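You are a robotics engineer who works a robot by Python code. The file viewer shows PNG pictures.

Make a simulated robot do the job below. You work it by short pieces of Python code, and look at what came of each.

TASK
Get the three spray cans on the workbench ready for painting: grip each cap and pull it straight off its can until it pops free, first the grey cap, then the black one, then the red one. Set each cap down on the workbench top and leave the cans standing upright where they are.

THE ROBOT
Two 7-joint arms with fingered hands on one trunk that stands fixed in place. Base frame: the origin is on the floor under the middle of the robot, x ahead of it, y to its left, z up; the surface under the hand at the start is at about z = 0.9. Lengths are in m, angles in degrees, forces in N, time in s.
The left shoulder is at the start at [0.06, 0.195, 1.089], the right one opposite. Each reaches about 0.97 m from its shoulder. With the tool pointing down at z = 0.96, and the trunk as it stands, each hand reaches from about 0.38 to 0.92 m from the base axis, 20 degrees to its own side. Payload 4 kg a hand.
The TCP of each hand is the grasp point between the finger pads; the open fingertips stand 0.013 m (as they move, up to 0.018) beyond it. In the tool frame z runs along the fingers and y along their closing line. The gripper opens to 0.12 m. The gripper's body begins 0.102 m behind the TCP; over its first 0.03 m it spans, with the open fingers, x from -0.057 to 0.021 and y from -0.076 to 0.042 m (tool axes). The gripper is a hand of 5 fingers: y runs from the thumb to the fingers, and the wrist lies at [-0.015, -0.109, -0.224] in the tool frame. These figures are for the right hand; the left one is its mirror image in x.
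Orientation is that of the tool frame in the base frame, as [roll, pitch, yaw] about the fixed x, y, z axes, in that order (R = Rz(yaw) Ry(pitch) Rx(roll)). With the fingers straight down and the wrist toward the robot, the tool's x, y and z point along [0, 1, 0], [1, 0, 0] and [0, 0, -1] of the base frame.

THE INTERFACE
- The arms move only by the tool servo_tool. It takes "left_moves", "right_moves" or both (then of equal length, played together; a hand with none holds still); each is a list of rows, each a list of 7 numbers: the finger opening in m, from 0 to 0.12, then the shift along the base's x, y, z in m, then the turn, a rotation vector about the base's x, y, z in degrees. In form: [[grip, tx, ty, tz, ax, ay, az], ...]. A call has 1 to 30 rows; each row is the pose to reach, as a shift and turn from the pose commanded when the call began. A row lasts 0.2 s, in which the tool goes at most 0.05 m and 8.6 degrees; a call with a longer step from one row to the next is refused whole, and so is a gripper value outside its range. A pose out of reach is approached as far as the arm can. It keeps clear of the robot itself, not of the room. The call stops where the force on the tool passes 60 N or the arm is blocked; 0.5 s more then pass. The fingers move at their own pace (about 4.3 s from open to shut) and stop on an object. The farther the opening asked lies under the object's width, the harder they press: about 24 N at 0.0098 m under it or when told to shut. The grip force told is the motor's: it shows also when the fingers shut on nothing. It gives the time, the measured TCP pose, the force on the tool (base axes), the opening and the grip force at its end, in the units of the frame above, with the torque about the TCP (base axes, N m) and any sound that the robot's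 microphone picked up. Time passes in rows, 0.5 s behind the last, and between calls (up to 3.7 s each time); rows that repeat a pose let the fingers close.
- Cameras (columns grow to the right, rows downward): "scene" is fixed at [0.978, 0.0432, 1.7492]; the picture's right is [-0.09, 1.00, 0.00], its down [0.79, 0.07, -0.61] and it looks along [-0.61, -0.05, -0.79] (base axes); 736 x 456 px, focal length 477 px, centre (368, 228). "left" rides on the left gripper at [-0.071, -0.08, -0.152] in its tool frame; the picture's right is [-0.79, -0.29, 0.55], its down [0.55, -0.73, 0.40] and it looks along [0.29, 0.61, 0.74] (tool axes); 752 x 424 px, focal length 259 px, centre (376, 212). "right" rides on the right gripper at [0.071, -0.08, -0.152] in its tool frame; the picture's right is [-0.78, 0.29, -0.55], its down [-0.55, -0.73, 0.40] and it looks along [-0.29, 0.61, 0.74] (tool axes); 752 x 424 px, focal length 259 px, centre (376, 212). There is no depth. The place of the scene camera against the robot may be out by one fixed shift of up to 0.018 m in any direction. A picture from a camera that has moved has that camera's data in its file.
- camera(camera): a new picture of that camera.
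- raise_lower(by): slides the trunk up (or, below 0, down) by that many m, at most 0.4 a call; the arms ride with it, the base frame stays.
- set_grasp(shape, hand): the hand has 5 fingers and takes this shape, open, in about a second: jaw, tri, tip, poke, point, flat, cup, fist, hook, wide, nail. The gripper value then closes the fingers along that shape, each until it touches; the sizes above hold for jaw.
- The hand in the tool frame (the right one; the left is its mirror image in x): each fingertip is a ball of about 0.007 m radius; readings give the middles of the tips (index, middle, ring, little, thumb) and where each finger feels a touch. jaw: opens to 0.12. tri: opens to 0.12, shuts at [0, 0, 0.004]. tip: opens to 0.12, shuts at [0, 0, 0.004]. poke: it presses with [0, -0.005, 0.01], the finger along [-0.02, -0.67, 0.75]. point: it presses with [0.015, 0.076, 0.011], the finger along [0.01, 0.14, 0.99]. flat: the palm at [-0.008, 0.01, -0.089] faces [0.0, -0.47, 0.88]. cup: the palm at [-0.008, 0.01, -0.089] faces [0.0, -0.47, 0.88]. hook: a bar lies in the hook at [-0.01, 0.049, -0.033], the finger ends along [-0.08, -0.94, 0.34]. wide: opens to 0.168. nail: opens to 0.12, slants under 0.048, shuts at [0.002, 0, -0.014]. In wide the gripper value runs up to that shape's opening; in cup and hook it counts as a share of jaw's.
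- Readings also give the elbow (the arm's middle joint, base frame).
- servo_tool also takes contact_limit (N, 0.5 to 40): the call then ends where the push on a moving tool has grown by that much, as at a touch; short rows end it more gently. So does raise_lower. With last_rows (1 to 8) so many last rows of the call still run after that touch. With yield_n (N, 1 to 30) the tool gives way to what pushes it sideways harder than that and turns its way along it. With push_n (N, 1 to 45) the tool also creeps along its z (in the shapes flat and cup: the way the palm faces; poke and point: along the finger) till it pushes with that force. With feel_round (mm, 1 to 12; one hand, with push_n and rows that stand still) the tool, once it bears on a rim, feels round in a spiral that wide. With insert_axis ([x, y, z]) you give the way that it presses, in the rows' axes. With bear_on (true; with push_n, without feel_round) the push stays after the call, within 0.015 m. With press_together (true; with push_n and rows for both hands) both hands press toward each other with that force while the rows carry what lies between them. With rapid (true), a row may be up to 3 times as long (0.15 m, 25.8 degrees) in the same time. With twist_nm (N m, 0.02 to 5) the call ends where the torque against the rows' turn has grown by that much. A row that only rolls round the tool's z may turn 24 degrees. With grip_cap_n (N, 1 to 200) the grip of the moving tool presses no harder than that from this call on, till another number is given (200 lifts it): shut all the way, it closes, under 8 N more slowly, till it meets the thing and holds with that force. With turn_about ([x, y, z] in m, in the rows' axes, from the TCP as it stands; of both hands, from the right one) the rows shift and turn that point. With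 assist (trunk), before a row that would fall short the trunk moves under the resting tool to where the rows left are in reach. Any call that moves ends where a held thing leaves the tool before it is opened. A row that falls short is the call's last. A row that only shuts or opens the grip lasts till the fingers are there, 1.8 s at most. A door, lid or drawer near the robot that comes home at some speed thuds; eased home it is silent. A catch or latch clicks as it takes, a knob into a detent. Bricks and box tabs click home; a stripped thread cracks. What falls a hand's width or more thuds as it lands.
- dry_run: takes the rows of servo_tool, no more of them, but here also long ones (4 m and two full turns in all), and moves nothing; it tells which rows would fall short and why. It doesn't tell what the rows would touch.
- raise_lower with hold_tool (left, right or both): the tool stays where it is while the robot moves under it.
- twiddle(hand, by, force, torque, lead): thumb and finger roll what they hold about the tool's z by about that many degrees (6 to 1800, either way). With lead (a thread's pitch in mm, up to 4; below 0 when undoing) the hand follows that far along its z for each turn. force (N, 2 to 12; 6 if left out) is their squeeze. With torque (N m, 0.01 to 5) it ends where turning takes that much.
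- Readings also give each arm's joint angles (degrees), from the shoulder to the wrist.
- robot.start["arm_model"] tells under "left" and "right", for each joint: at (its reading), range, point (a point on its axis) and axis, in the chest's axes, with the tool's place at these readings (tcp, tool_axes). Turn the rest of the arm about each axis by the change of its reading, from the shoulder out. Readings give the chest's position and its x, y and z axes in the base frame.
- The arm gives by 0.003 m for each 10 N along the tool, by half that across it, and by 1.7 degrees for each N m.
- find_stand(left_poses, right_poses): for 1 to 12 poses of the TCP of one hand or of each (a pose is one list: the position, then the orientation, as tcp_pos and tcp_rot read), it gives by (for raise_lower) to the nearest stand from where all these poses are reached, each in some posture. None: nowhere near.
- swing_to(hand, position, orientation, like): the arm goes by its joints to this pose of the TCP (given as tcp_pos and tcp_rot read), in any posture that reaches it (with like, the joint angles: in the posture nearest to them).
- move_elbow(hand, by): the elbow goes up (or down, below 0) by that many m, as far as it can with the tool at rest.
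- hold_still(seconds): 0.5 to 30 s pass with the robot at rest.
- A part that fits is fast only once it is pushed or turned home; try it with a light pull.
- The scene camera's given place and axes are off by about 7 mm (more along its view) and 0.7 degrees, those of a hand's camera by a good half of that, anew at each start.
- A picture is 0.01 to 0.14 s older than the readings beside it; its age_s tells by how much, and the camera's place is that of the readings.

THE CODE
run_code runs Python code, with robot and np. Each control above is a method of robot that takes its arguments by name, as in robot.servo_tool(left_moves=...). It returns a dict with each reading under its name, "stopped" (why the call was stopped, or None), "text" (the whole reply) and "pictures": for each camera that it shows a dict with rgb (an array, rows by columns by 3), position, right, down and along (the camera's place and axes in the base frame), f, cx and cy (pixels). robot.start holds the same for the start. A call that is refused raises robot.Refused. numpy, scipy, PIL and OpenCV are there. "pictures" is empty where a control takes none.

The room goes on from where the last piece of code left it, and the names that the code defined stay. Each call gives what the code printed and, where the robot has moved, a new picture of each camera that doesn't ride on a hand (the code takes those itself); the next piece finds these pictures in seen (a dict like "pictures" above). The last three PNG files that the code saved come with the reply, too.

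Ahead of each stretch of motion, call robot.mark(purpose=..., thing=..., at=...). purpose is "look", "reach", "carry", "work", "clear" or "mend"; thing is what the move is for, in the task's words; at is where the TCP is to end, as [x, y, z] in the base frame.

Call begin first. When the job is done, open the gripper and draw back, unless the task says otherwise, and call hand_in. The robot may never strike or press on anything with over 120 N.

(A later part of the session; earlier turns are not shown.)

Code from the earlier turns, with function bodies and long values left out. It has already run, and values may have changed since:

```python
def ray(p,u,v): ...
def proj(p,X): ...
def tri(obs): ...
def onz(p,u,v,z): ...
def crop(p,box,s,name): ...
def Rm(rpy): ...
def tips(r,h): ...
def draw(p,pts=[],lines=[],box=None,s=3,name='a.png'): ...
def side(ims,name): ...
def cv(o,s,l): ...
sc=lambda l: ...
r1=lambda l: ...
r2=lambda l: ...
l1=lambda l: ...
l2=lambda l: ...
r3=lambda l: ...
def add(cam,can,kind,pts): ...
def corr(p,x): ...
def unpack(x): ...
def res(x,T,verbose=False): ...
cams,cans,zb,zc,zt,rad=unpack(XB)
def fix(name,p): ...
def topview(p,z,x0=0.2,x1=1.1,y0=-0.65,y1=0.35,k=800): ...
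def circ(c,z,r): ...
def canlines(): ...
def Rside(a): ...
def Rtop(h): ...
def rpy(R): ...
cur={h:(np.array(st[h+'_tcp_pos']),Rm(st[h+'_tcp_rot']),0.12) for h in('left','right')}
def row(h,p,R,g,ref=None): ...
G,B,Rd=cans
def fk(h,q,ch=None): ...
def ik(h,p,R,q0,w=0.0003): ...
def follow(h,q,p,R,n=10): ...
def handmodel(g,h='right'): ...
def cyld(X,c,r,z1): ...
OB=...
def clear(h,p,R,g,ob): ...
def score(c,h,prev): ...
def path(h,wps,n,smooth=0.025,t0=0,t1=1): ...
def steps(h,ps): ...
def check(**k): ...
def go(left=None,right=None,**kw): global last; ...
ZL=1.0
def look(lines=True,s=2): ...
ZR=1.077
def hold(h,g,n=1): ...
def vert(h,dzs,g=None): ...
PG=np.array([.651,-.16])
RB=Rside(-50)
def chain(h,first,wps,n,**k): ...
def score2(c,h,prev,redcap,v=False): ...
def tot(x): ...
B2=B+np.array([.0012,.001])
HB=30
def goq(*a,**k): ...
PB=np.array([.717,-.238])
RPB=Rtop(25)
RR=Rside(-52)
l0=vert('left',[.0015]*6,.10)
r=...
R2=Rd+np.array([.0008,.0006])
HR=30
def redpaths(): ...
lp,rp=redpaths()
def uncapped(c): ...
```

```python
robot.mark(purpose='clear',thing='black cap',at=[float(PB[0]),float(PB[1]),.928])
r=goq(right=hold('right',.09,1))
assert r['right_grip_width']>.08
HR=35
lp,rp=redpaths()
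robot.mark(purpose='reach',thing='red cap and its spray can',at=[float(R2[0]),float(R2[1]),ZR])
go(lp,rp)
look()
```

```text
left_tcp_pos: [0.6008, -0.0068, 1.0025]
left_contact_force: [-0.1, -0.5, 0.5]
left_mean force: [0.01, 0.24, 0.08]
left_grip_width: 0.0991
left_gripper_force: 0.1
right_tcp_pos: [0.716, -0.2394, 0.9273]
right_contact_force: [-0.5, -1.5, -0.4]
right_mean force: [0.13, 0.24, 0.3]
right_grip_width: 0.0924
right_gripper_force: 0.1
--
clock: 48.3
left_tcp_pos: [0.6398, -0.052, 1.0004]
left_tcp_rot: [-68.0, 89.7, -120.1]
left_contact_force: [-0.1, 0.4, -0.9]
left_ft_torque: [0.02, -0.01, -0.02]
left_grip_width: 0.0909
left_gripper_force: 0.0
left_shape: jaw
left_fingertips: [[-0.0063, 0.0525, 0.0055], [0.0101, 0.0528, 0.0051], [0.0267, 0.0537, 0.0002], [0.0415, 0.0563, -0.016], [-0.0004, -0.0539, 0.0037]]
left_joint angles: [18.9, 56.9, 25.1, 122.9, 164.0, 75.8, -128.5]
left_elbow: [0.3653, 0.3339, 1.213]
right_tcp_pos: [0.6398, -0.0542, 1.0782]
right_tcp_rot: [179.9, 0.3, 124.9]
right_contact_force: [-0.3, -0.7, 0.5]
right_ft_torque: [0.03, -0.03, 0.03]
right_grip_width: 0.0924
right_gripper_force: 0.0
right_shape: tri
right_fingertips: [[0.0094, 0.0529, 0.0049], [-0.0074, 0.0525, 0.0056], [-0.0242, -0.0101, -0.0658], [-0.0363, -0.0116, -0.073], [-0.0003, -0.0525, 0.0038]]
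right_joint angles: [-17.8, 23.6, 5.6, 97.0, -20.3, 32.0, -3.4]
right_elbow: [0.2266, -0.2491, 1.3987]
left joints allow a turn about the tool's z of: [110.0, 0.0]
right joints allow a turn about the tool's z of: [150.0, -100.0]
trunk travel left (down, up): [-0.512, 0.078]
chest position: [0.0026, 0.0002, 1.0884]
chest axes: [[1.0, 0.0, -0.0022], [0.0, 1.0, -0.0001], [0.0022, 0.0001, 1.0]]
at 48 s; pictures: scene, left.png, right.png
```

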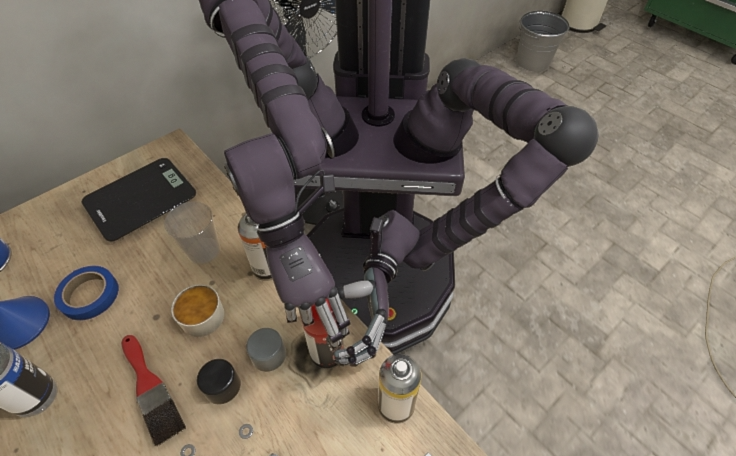

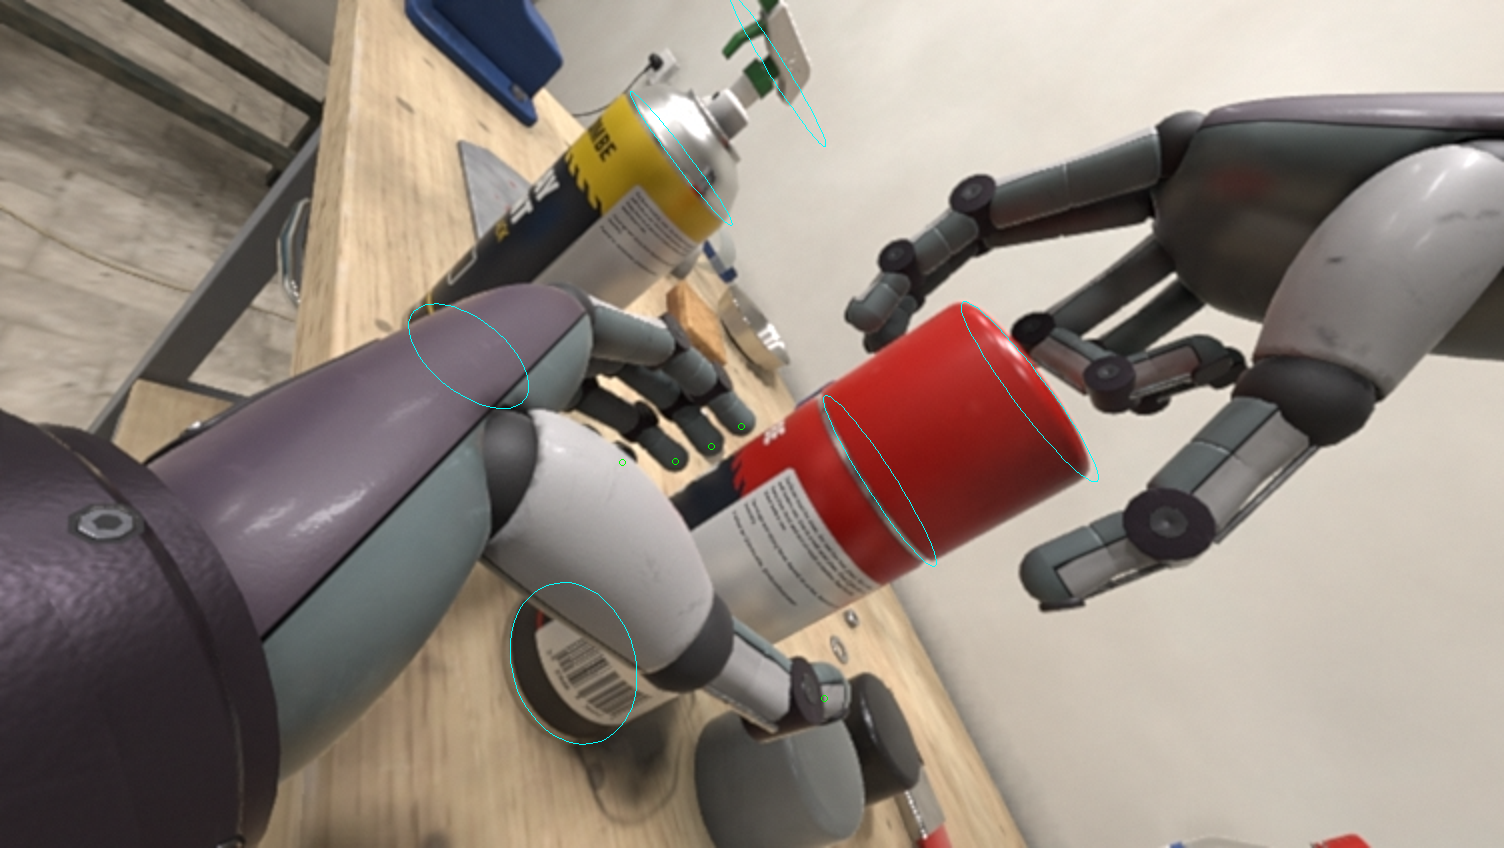

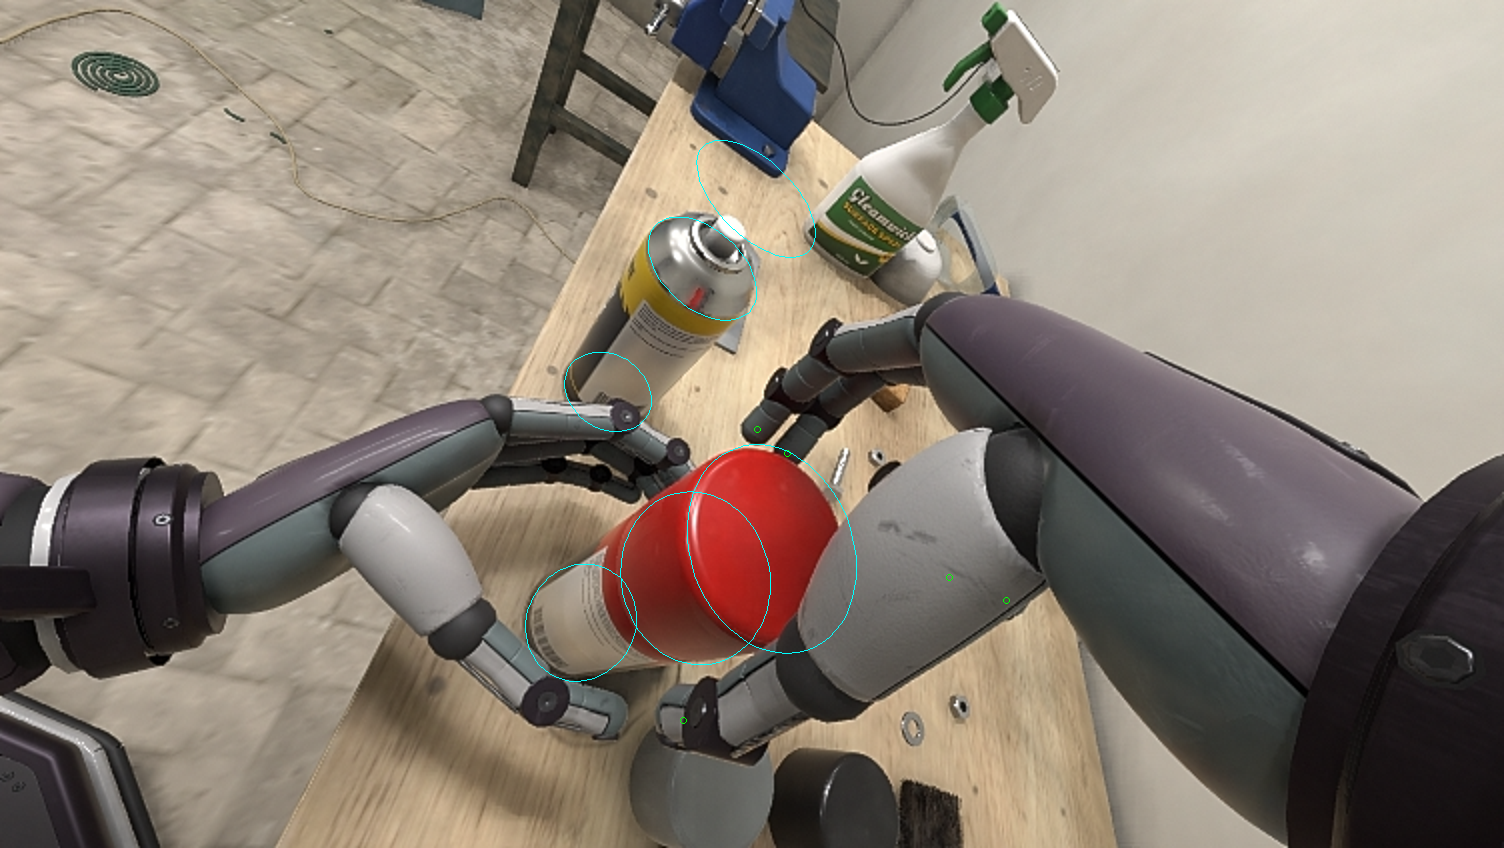

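```python
r=goq(hold('left',.045,3),hold('right',.09,1)+hold('right',.045,2))
assert r['left_gripper_force']>18 and r['right_gripper_force']>18 and min(r['left_grip_width'],r['right_grip_width'])>.05
robot.mark(purpose='work',thing='red cap',at=[float(R2[0]),float(R2[1]),1.102])
r=goq(vert('left',[-.001]+[-.002]*9),vert('right',np.linspace(.0025,.025,10)))
look()
```

```text
left_tcp_pos: [0.6393, -0.0525, 1.0006]
left_contact_force: [-2.0, -0.2, 0.9]
left_mean force: [-1.25, -1.03, 1.04]
left_grip_width: 0.0574
left_gripper_force: 24.1
left_touch: [[-0.0057, 0.0319, 0.0036], [0.0113, 0.0322, 0.0029], [0.0274, 0.0328, 0.0006], [0.0416, 0.03, -0.0115], [0.0, -0.0326, 0.0028]]
right_tcp_pos: [0.6403, -0.0542, 1.078]
right_contact_force: [1.6, 0.3, -0.4]
right_mean force: [0.47, 0.31, 0.04]
right_grip_width: 0.0552
right_gripper_force: 23.6
right_touch: [[0.0074, 0.0312, 0.005], [-0.0083, 0.0299, 0.0049], -, -, [-0.0008, -0.033, 0.0038]]
--
left_tcp_pos: [0.64, -0.0522, 1.0]
left_contact_force: [-0.6, -2.5, 5.7]
left_grip_width: 0.0573
left_gripper_force: 24.0
left_touch: [[-0.0054, 0.0316, 0.0039], [0.0106, 0.0324, 0.0035], [0.0279, 0.0324, 0.0006], -, [-0.0011, -0.0327, 0.0028]]
right_tcp_pos: [0.64, -0.0546, 1.1023]
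right_contact_force: [0.2, 0.5, -0.1]
right_grip_width: 0.0547
right_gripper_force: 23.6
right_touch: [[0.0087, 0.0308, 0.0049], [-0.0082, 0.03, 0.0049], -, -, [0.0001, -0.0331, 0.0044]]
heard: pop
--
at 54 s; pictures: scene, left.png, right.png
```

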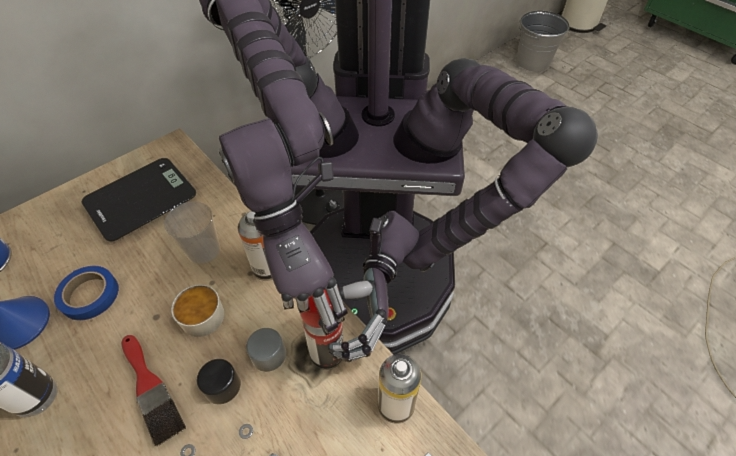

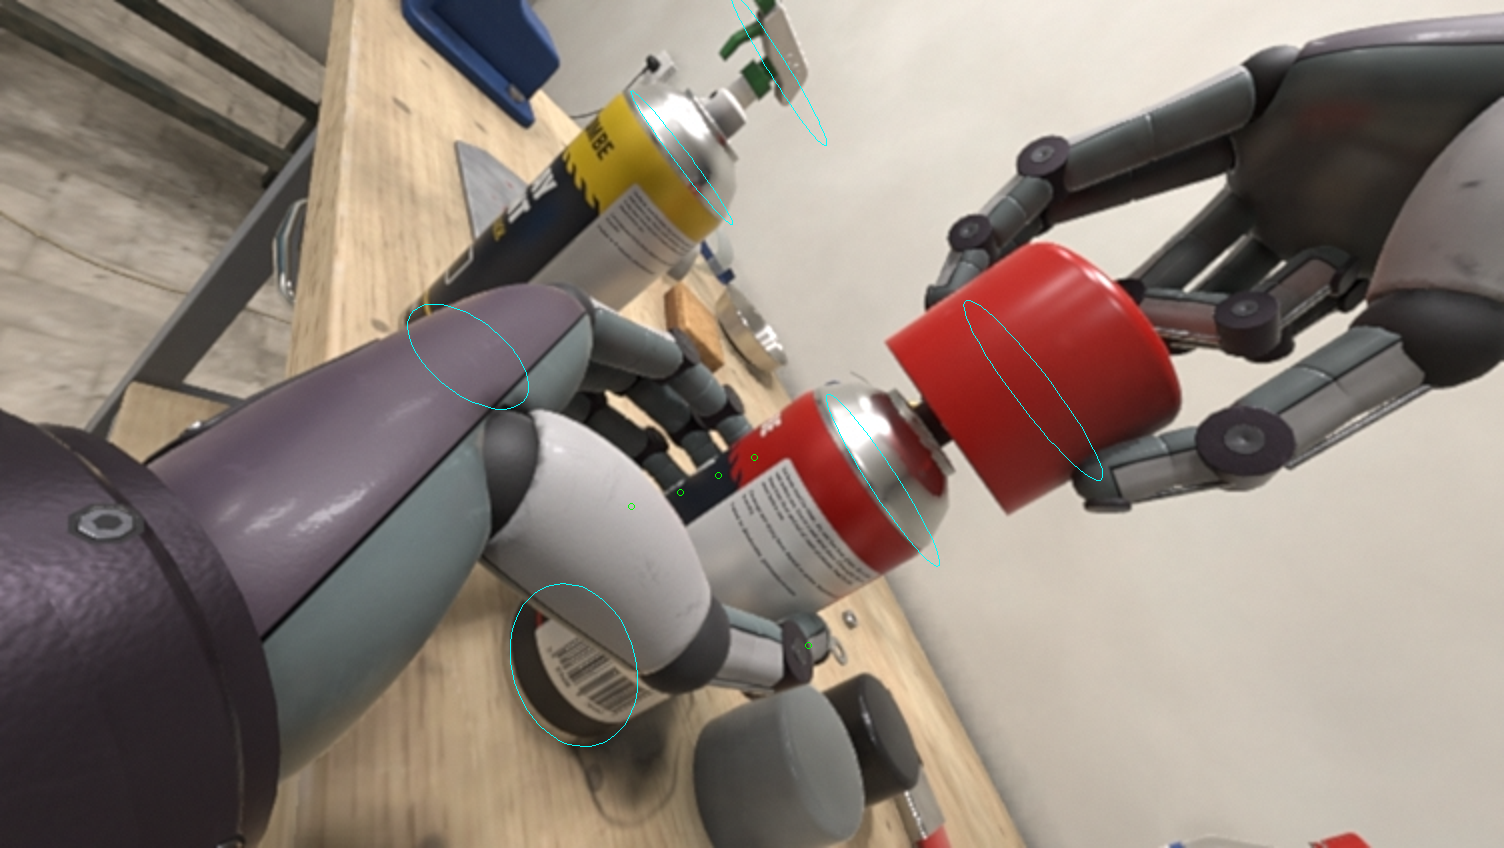

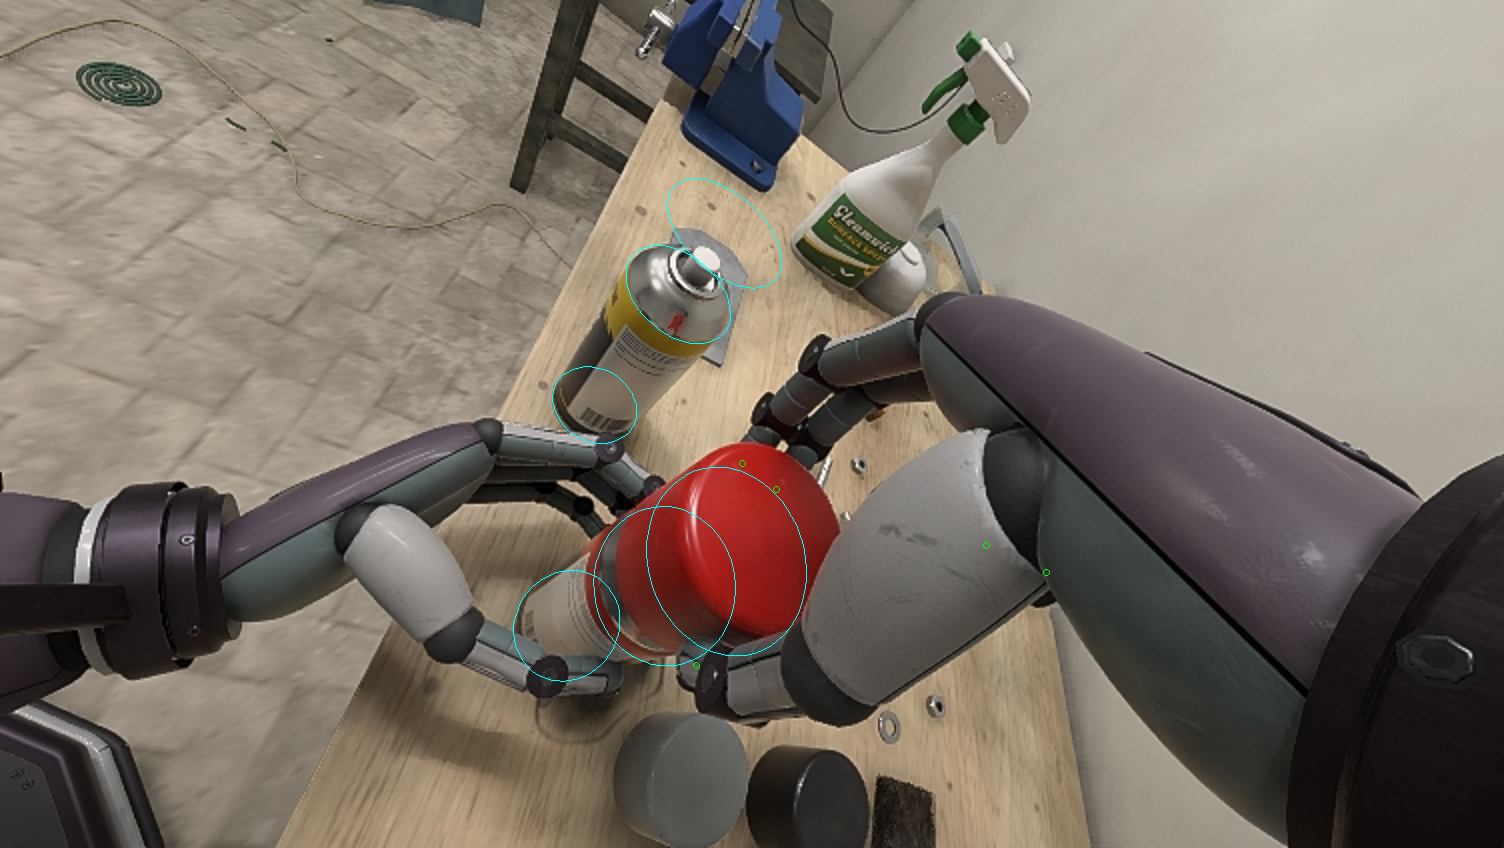

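```python
PR=np.array([.757,-.113]);RPR=Rtop(57)
l0=vert('left',[.002]*6,.098)
lp=l0+chain('left',l0,[(np.r_[R2,ZL]-.09*RR[:,2],RR,.098),(np.array([.53,.12,1.04]),Rside(-62),.098)],13,smooth=.02)
rp=path('right',[(np.r_[cur['right'][0][:2],1.152],Rtop(HR),.045),(np.array([.735,-.103,1.135]),Rtop(55),.045),(np.r_[PR,1.06],RPR,.045),(np.r_[PR,.939],RPR,.045)],19,smooth=.016)
check(left=lp,right=rp)
print([clear('right',*p,{'b':(Rd,.033,1.082)})['b'] for p in rp])
print(np.array([p[0] for p in rp[:9]]).round(3))
print(robot.dry_run(right_moves=[row('right',*p) for p in rp]+[row('right',np.r_[PR,.922],RPR,.045)])['text'].split('\n')[0])
```

```text
left steps (np.float64(0.022), np.float64(1.8)) {'grey': 0.133, 'black': 0.025, 'red': 0.006, 'cup': 0.166, 'clear': 0.245, 'bottle': 0.446}
right steps (np.float64(0.025), np.float64(4.6)) {'grey': 0.127, 'black': 0.067, 'red': -0.011, 'cup': 0.159, 'clear': 0.224, 'bottle': 0.265}
hands 0.076
every row is in reach
[0.007, 0.017, 0.033, 0.047, 0.049, 0.049, 0.057, 0.069, 0.073, 0.076, 0.083, 0.079, 0.077, 0.058, 0.045, 0.037, 0.033, 0.031, 0.031]
[[ 0.641 -0.054  1.106]
 [ 0.642 -0.054  1.116]
 [ 0.642 -0.054  1.132]
 [ 0.649 -0.058  1.146]
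 [ 0.667 -0.067  1.147]
 [ 0.689 -0.079  1.143]
 [ 0.71  -0.09   1.139]
 [ 0.729 -0.1    1.132]
 [ 0.741 -0.106  1.114]]
every row is in reach
at 54 s; pictures: scene
```

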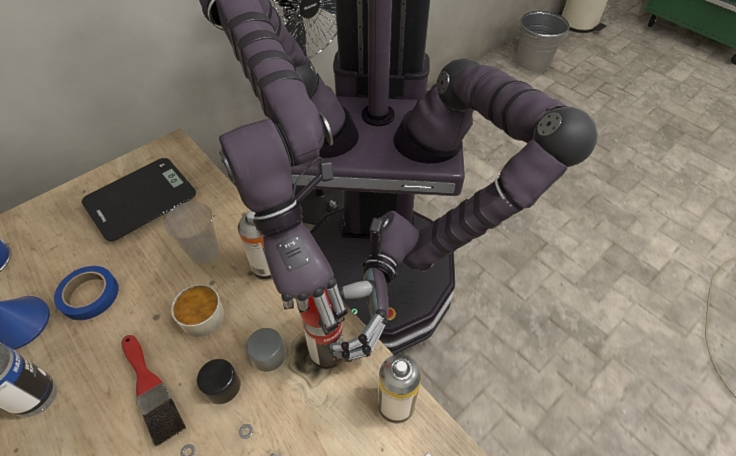

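```python
robot.mark(purpose='carry',thing='red cap',at=[float(PR[0]),float(PR[1]),.930])
r=goq(lp,rp)
if not r['stopped']:
    r=goq(right=vert('right',[-.003,-.006,-.008,-.010,-.012,-.014,-.016]),contact_limit=3)
look(False)
```

```text
left_tcp_pos: [0.5285, 0.1217, 1.0407]
left_contact_force: [-0.1, -0.5, 0.5]
left_grip_width: 0.0974
left_gripper_force: 0.0
right_tcp_pos: [0.7549, -0.1125, 0.9412]
right_contact_force: [0.4, 0.2, -0.7]
right_grip_width: 0.0547
right_gripper_force: 23.3
right_touch: [[0.0078, 0.031, 0.0045], [-0.0079, 0.0296, 0.0041], -, -, [0.0005, -0.0337, 0.0037]]
--
left_tcp_pos: [0.5286, 0.1215, 1.0408]
left_contact_force: [-0.3, 0.0, 0.1]
left_grip_width: 0.0974
left_gripper_force: 0.1
right_tcp_pos: [0.7556, -0.1134, 0.9304]
right_contact_force: [0.0, 0.7, 1.9]
right_grip_width: 0.0547
right_gripper_force: 23.9
right_touch: [[0.0079, 0.0309, 0.0051], [-0.0079, 0.0293, 0.0049], -, -, [0.0007, -0.0332, 0.0044]]
stopped in row 7 (right hand): the force on the tool changed by as much as was asked; the commanded pose now lies on the row's line, as far along as the tool got
--
at 60 s; pictures: scene, left.png, right.png
```

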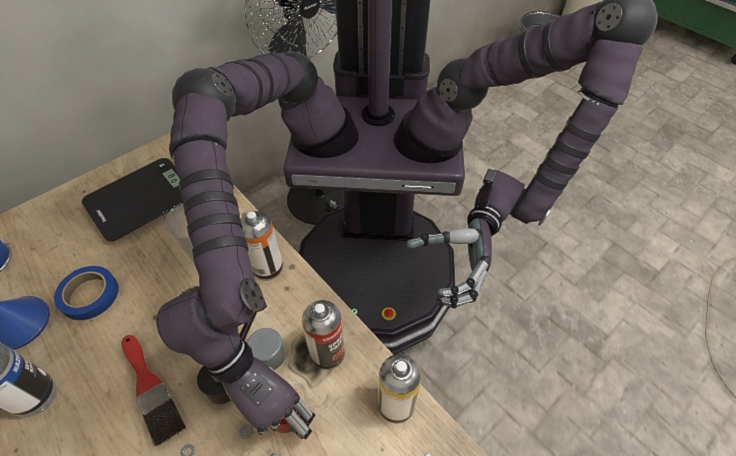

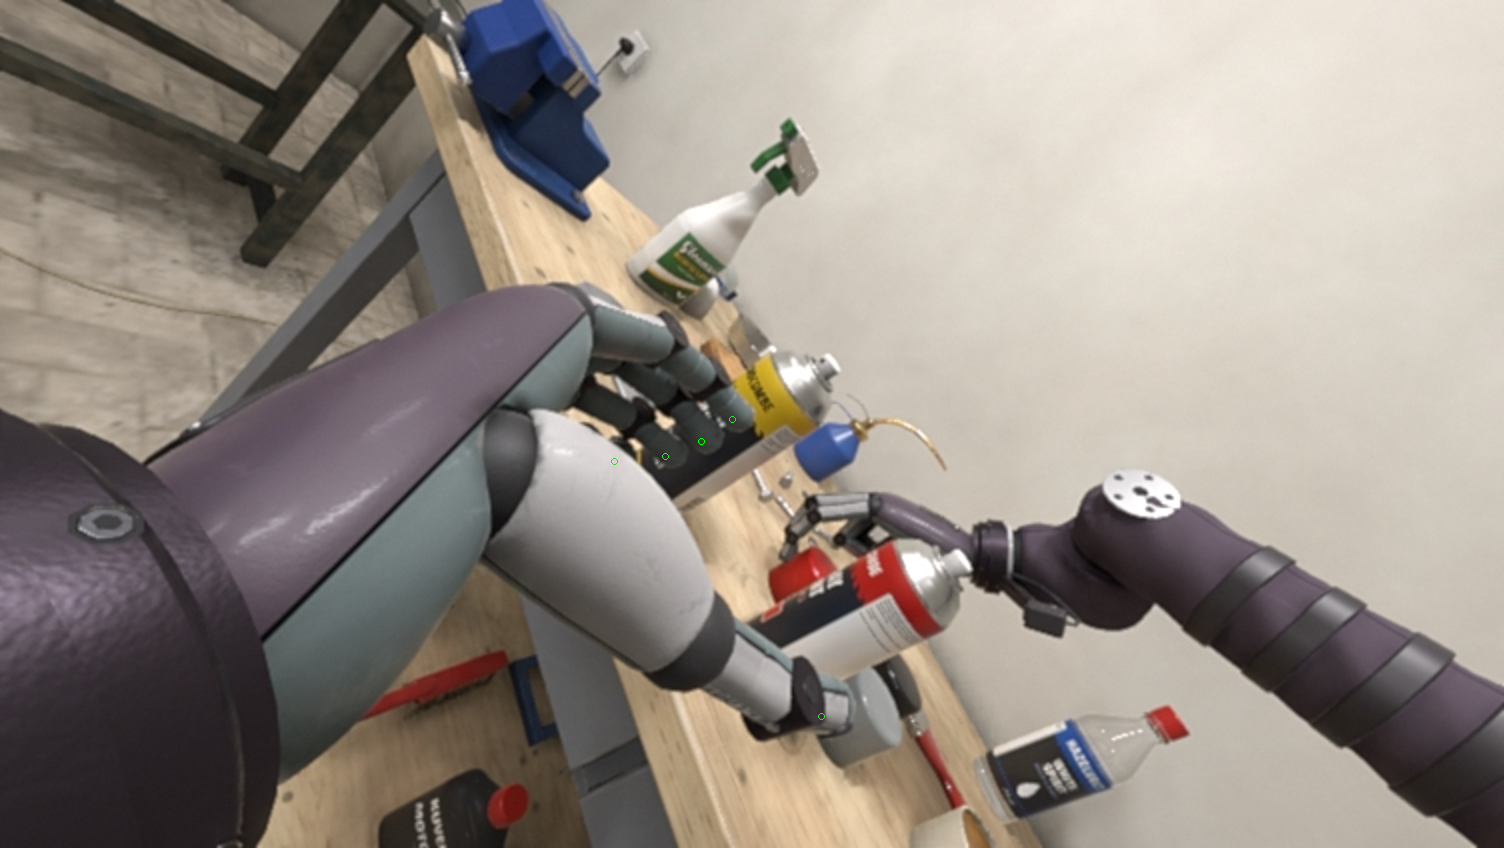

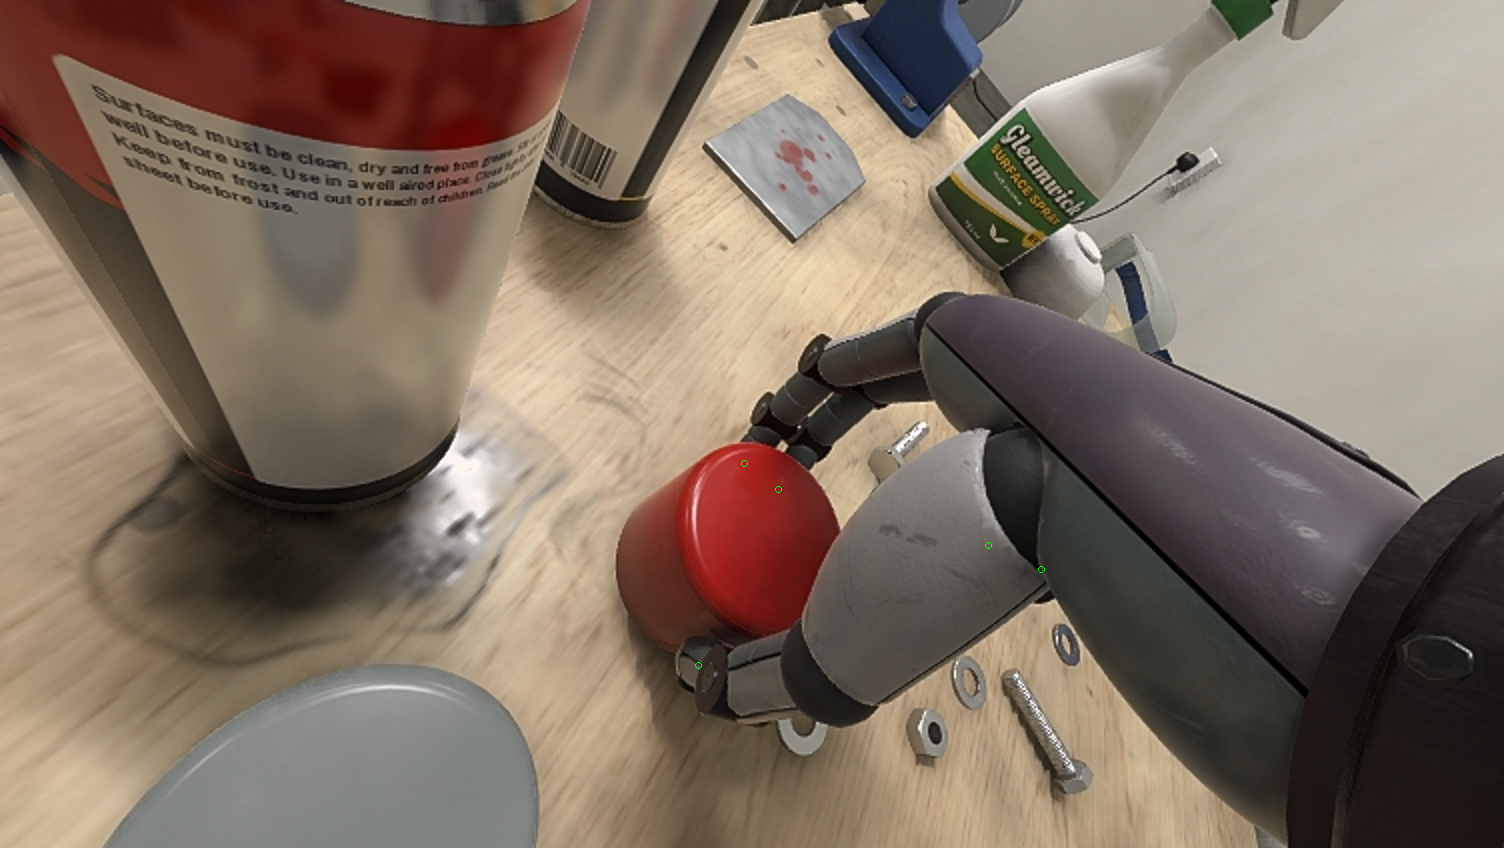

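```python
cur['right']=(np.r_[PR,.9295],RPR,.045)
END=np.array([.64,-.24,1.20])
rp=path('right',[(np.r_[PR,1.04],RPR,.09),(END,Rtop(30),.09)],14,smooth=.025)
check(right=rp)
robot.mark(purpose='clear',thing='red cap',at=END.tolist())
r=goq(right=hold('right',.09,1))
assert r['right_grip_width']>.08
goq(right=rp)
p=fix('scene',robot.camera(camera='scene')['pictures']['scene'])
draw(p,lines=[circ(c,z,rad) for c in cans for z in(zb,zc)],s=2,name='a.png')
look(False)
```

```text
right steps (np.float64(0.033), np.float64(3.8)) {'grey': 0.127, 'black': 0.094, 'red': 0.03, 'cup': 0.153, 'clear': 0.201, 'bottle': 0.265}
every row is in reach
left_tcp_pos: [0.5285, 0.1215, 1.0409]
left_contact_force: [0.3, -0.8, -0.2]
left_mean force: [-0.06, 0.05, -0.11]
left_grip_width: 0.0974
left_gripper_force: 0.0
right_tcp_pos: [0.7556, -0.1145, 0.9315]
right_contact_force: [0.2, 0.7, -0.2]
right_mean force: [-0.07, -0.25, 0.56]
right_grip_width: 0.0902
right_gripper_force: 0.1
--
left_tcp_pos: [0.5285, 0.1212, 1.0409]
left_contact_force: [0.4, 0.1, -0.2]
left_grip_width: 0.0974
left_gripper_force: 0.0
right_tcp_pos: [0.6381, -0.2397, 1.1995]
right_contact_force: [0.1, 0.5, 0.3]
right_grip_width: 0.0902
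right_gripper_force: 0.0
--
at 65 s; pictures: scene, a.png, left.png, right.png
```

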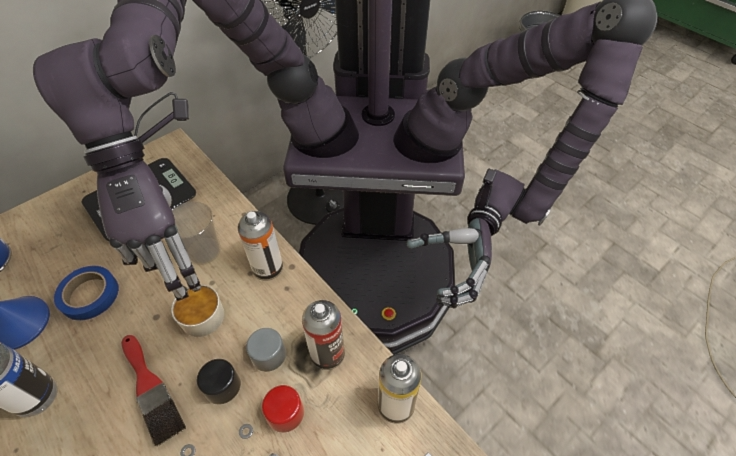

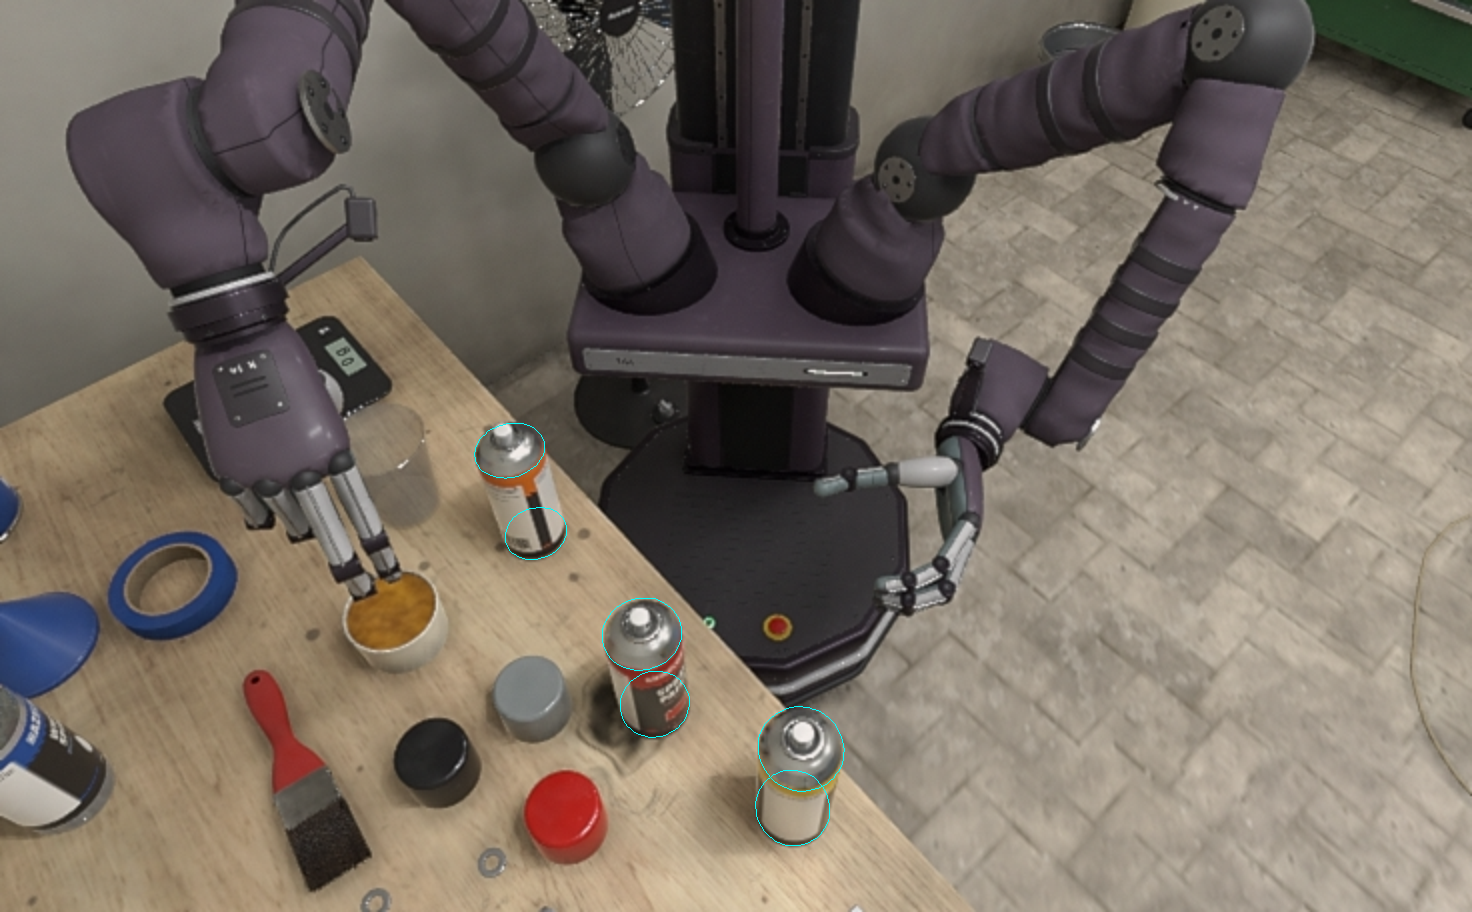

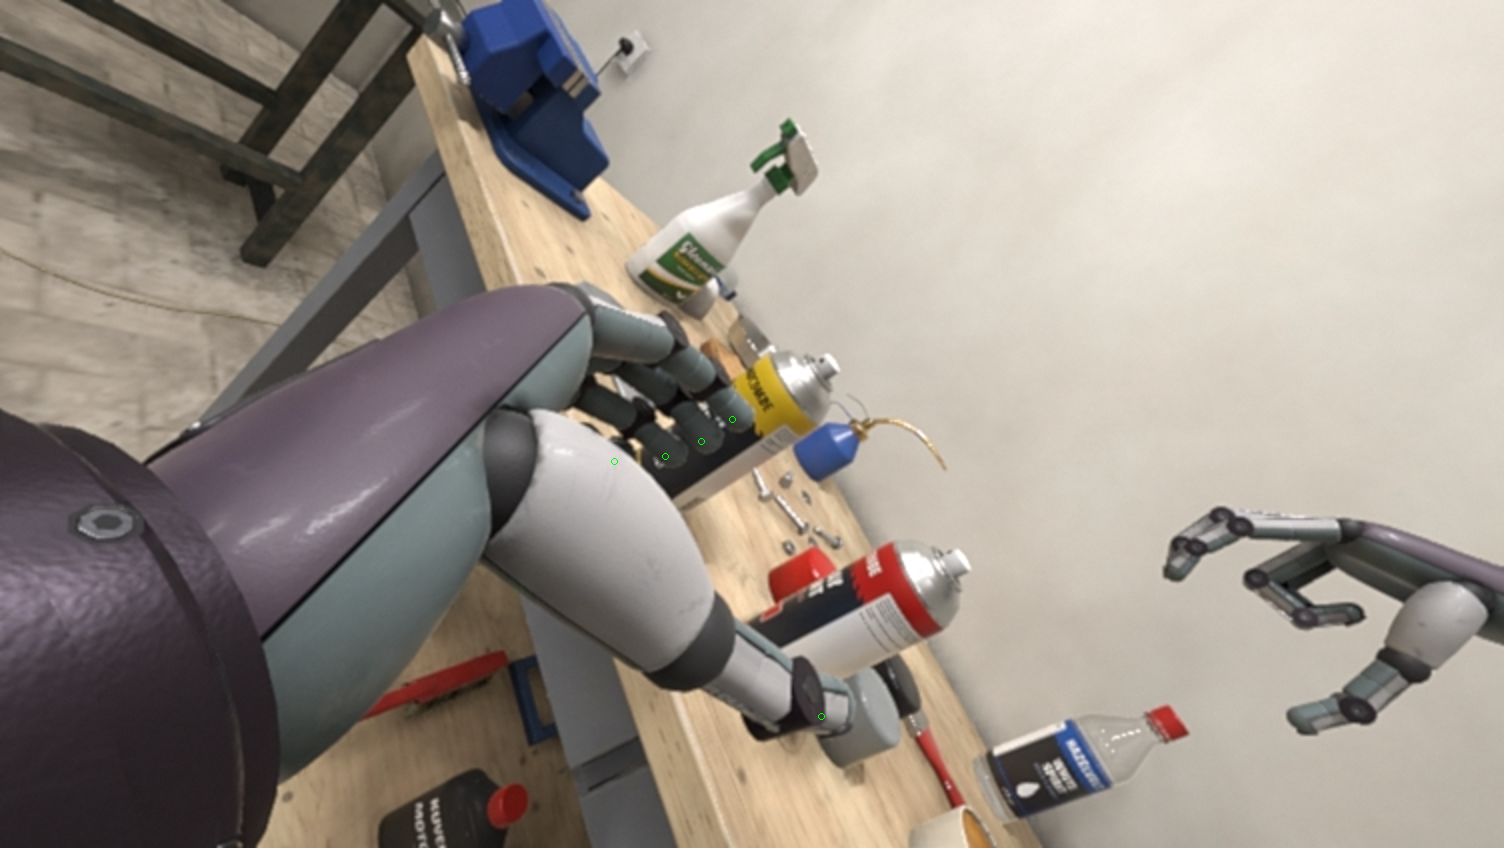

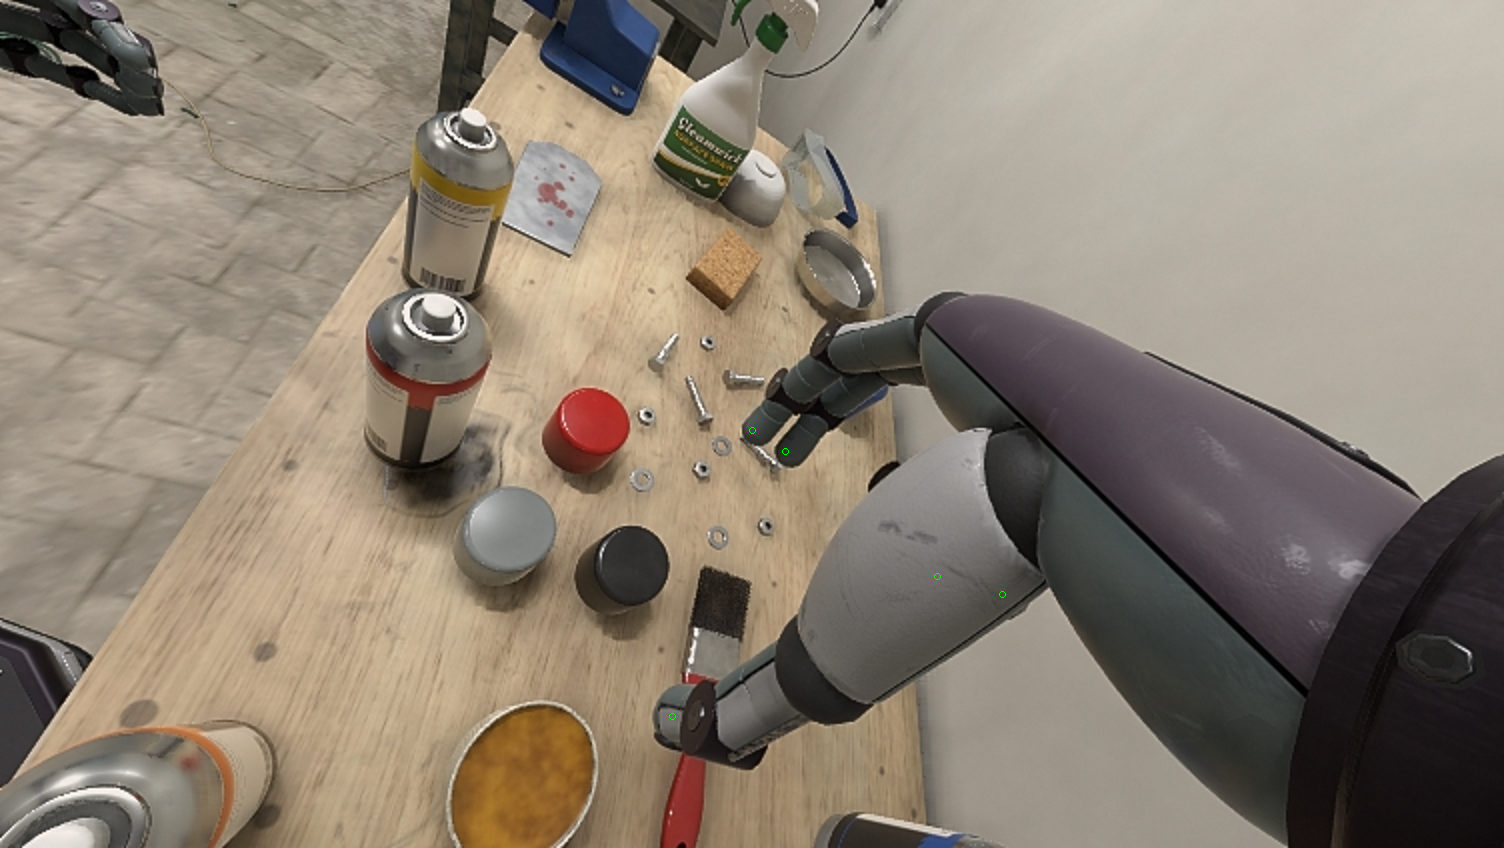

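Request:
hand_in()

```text
Handed in.
```

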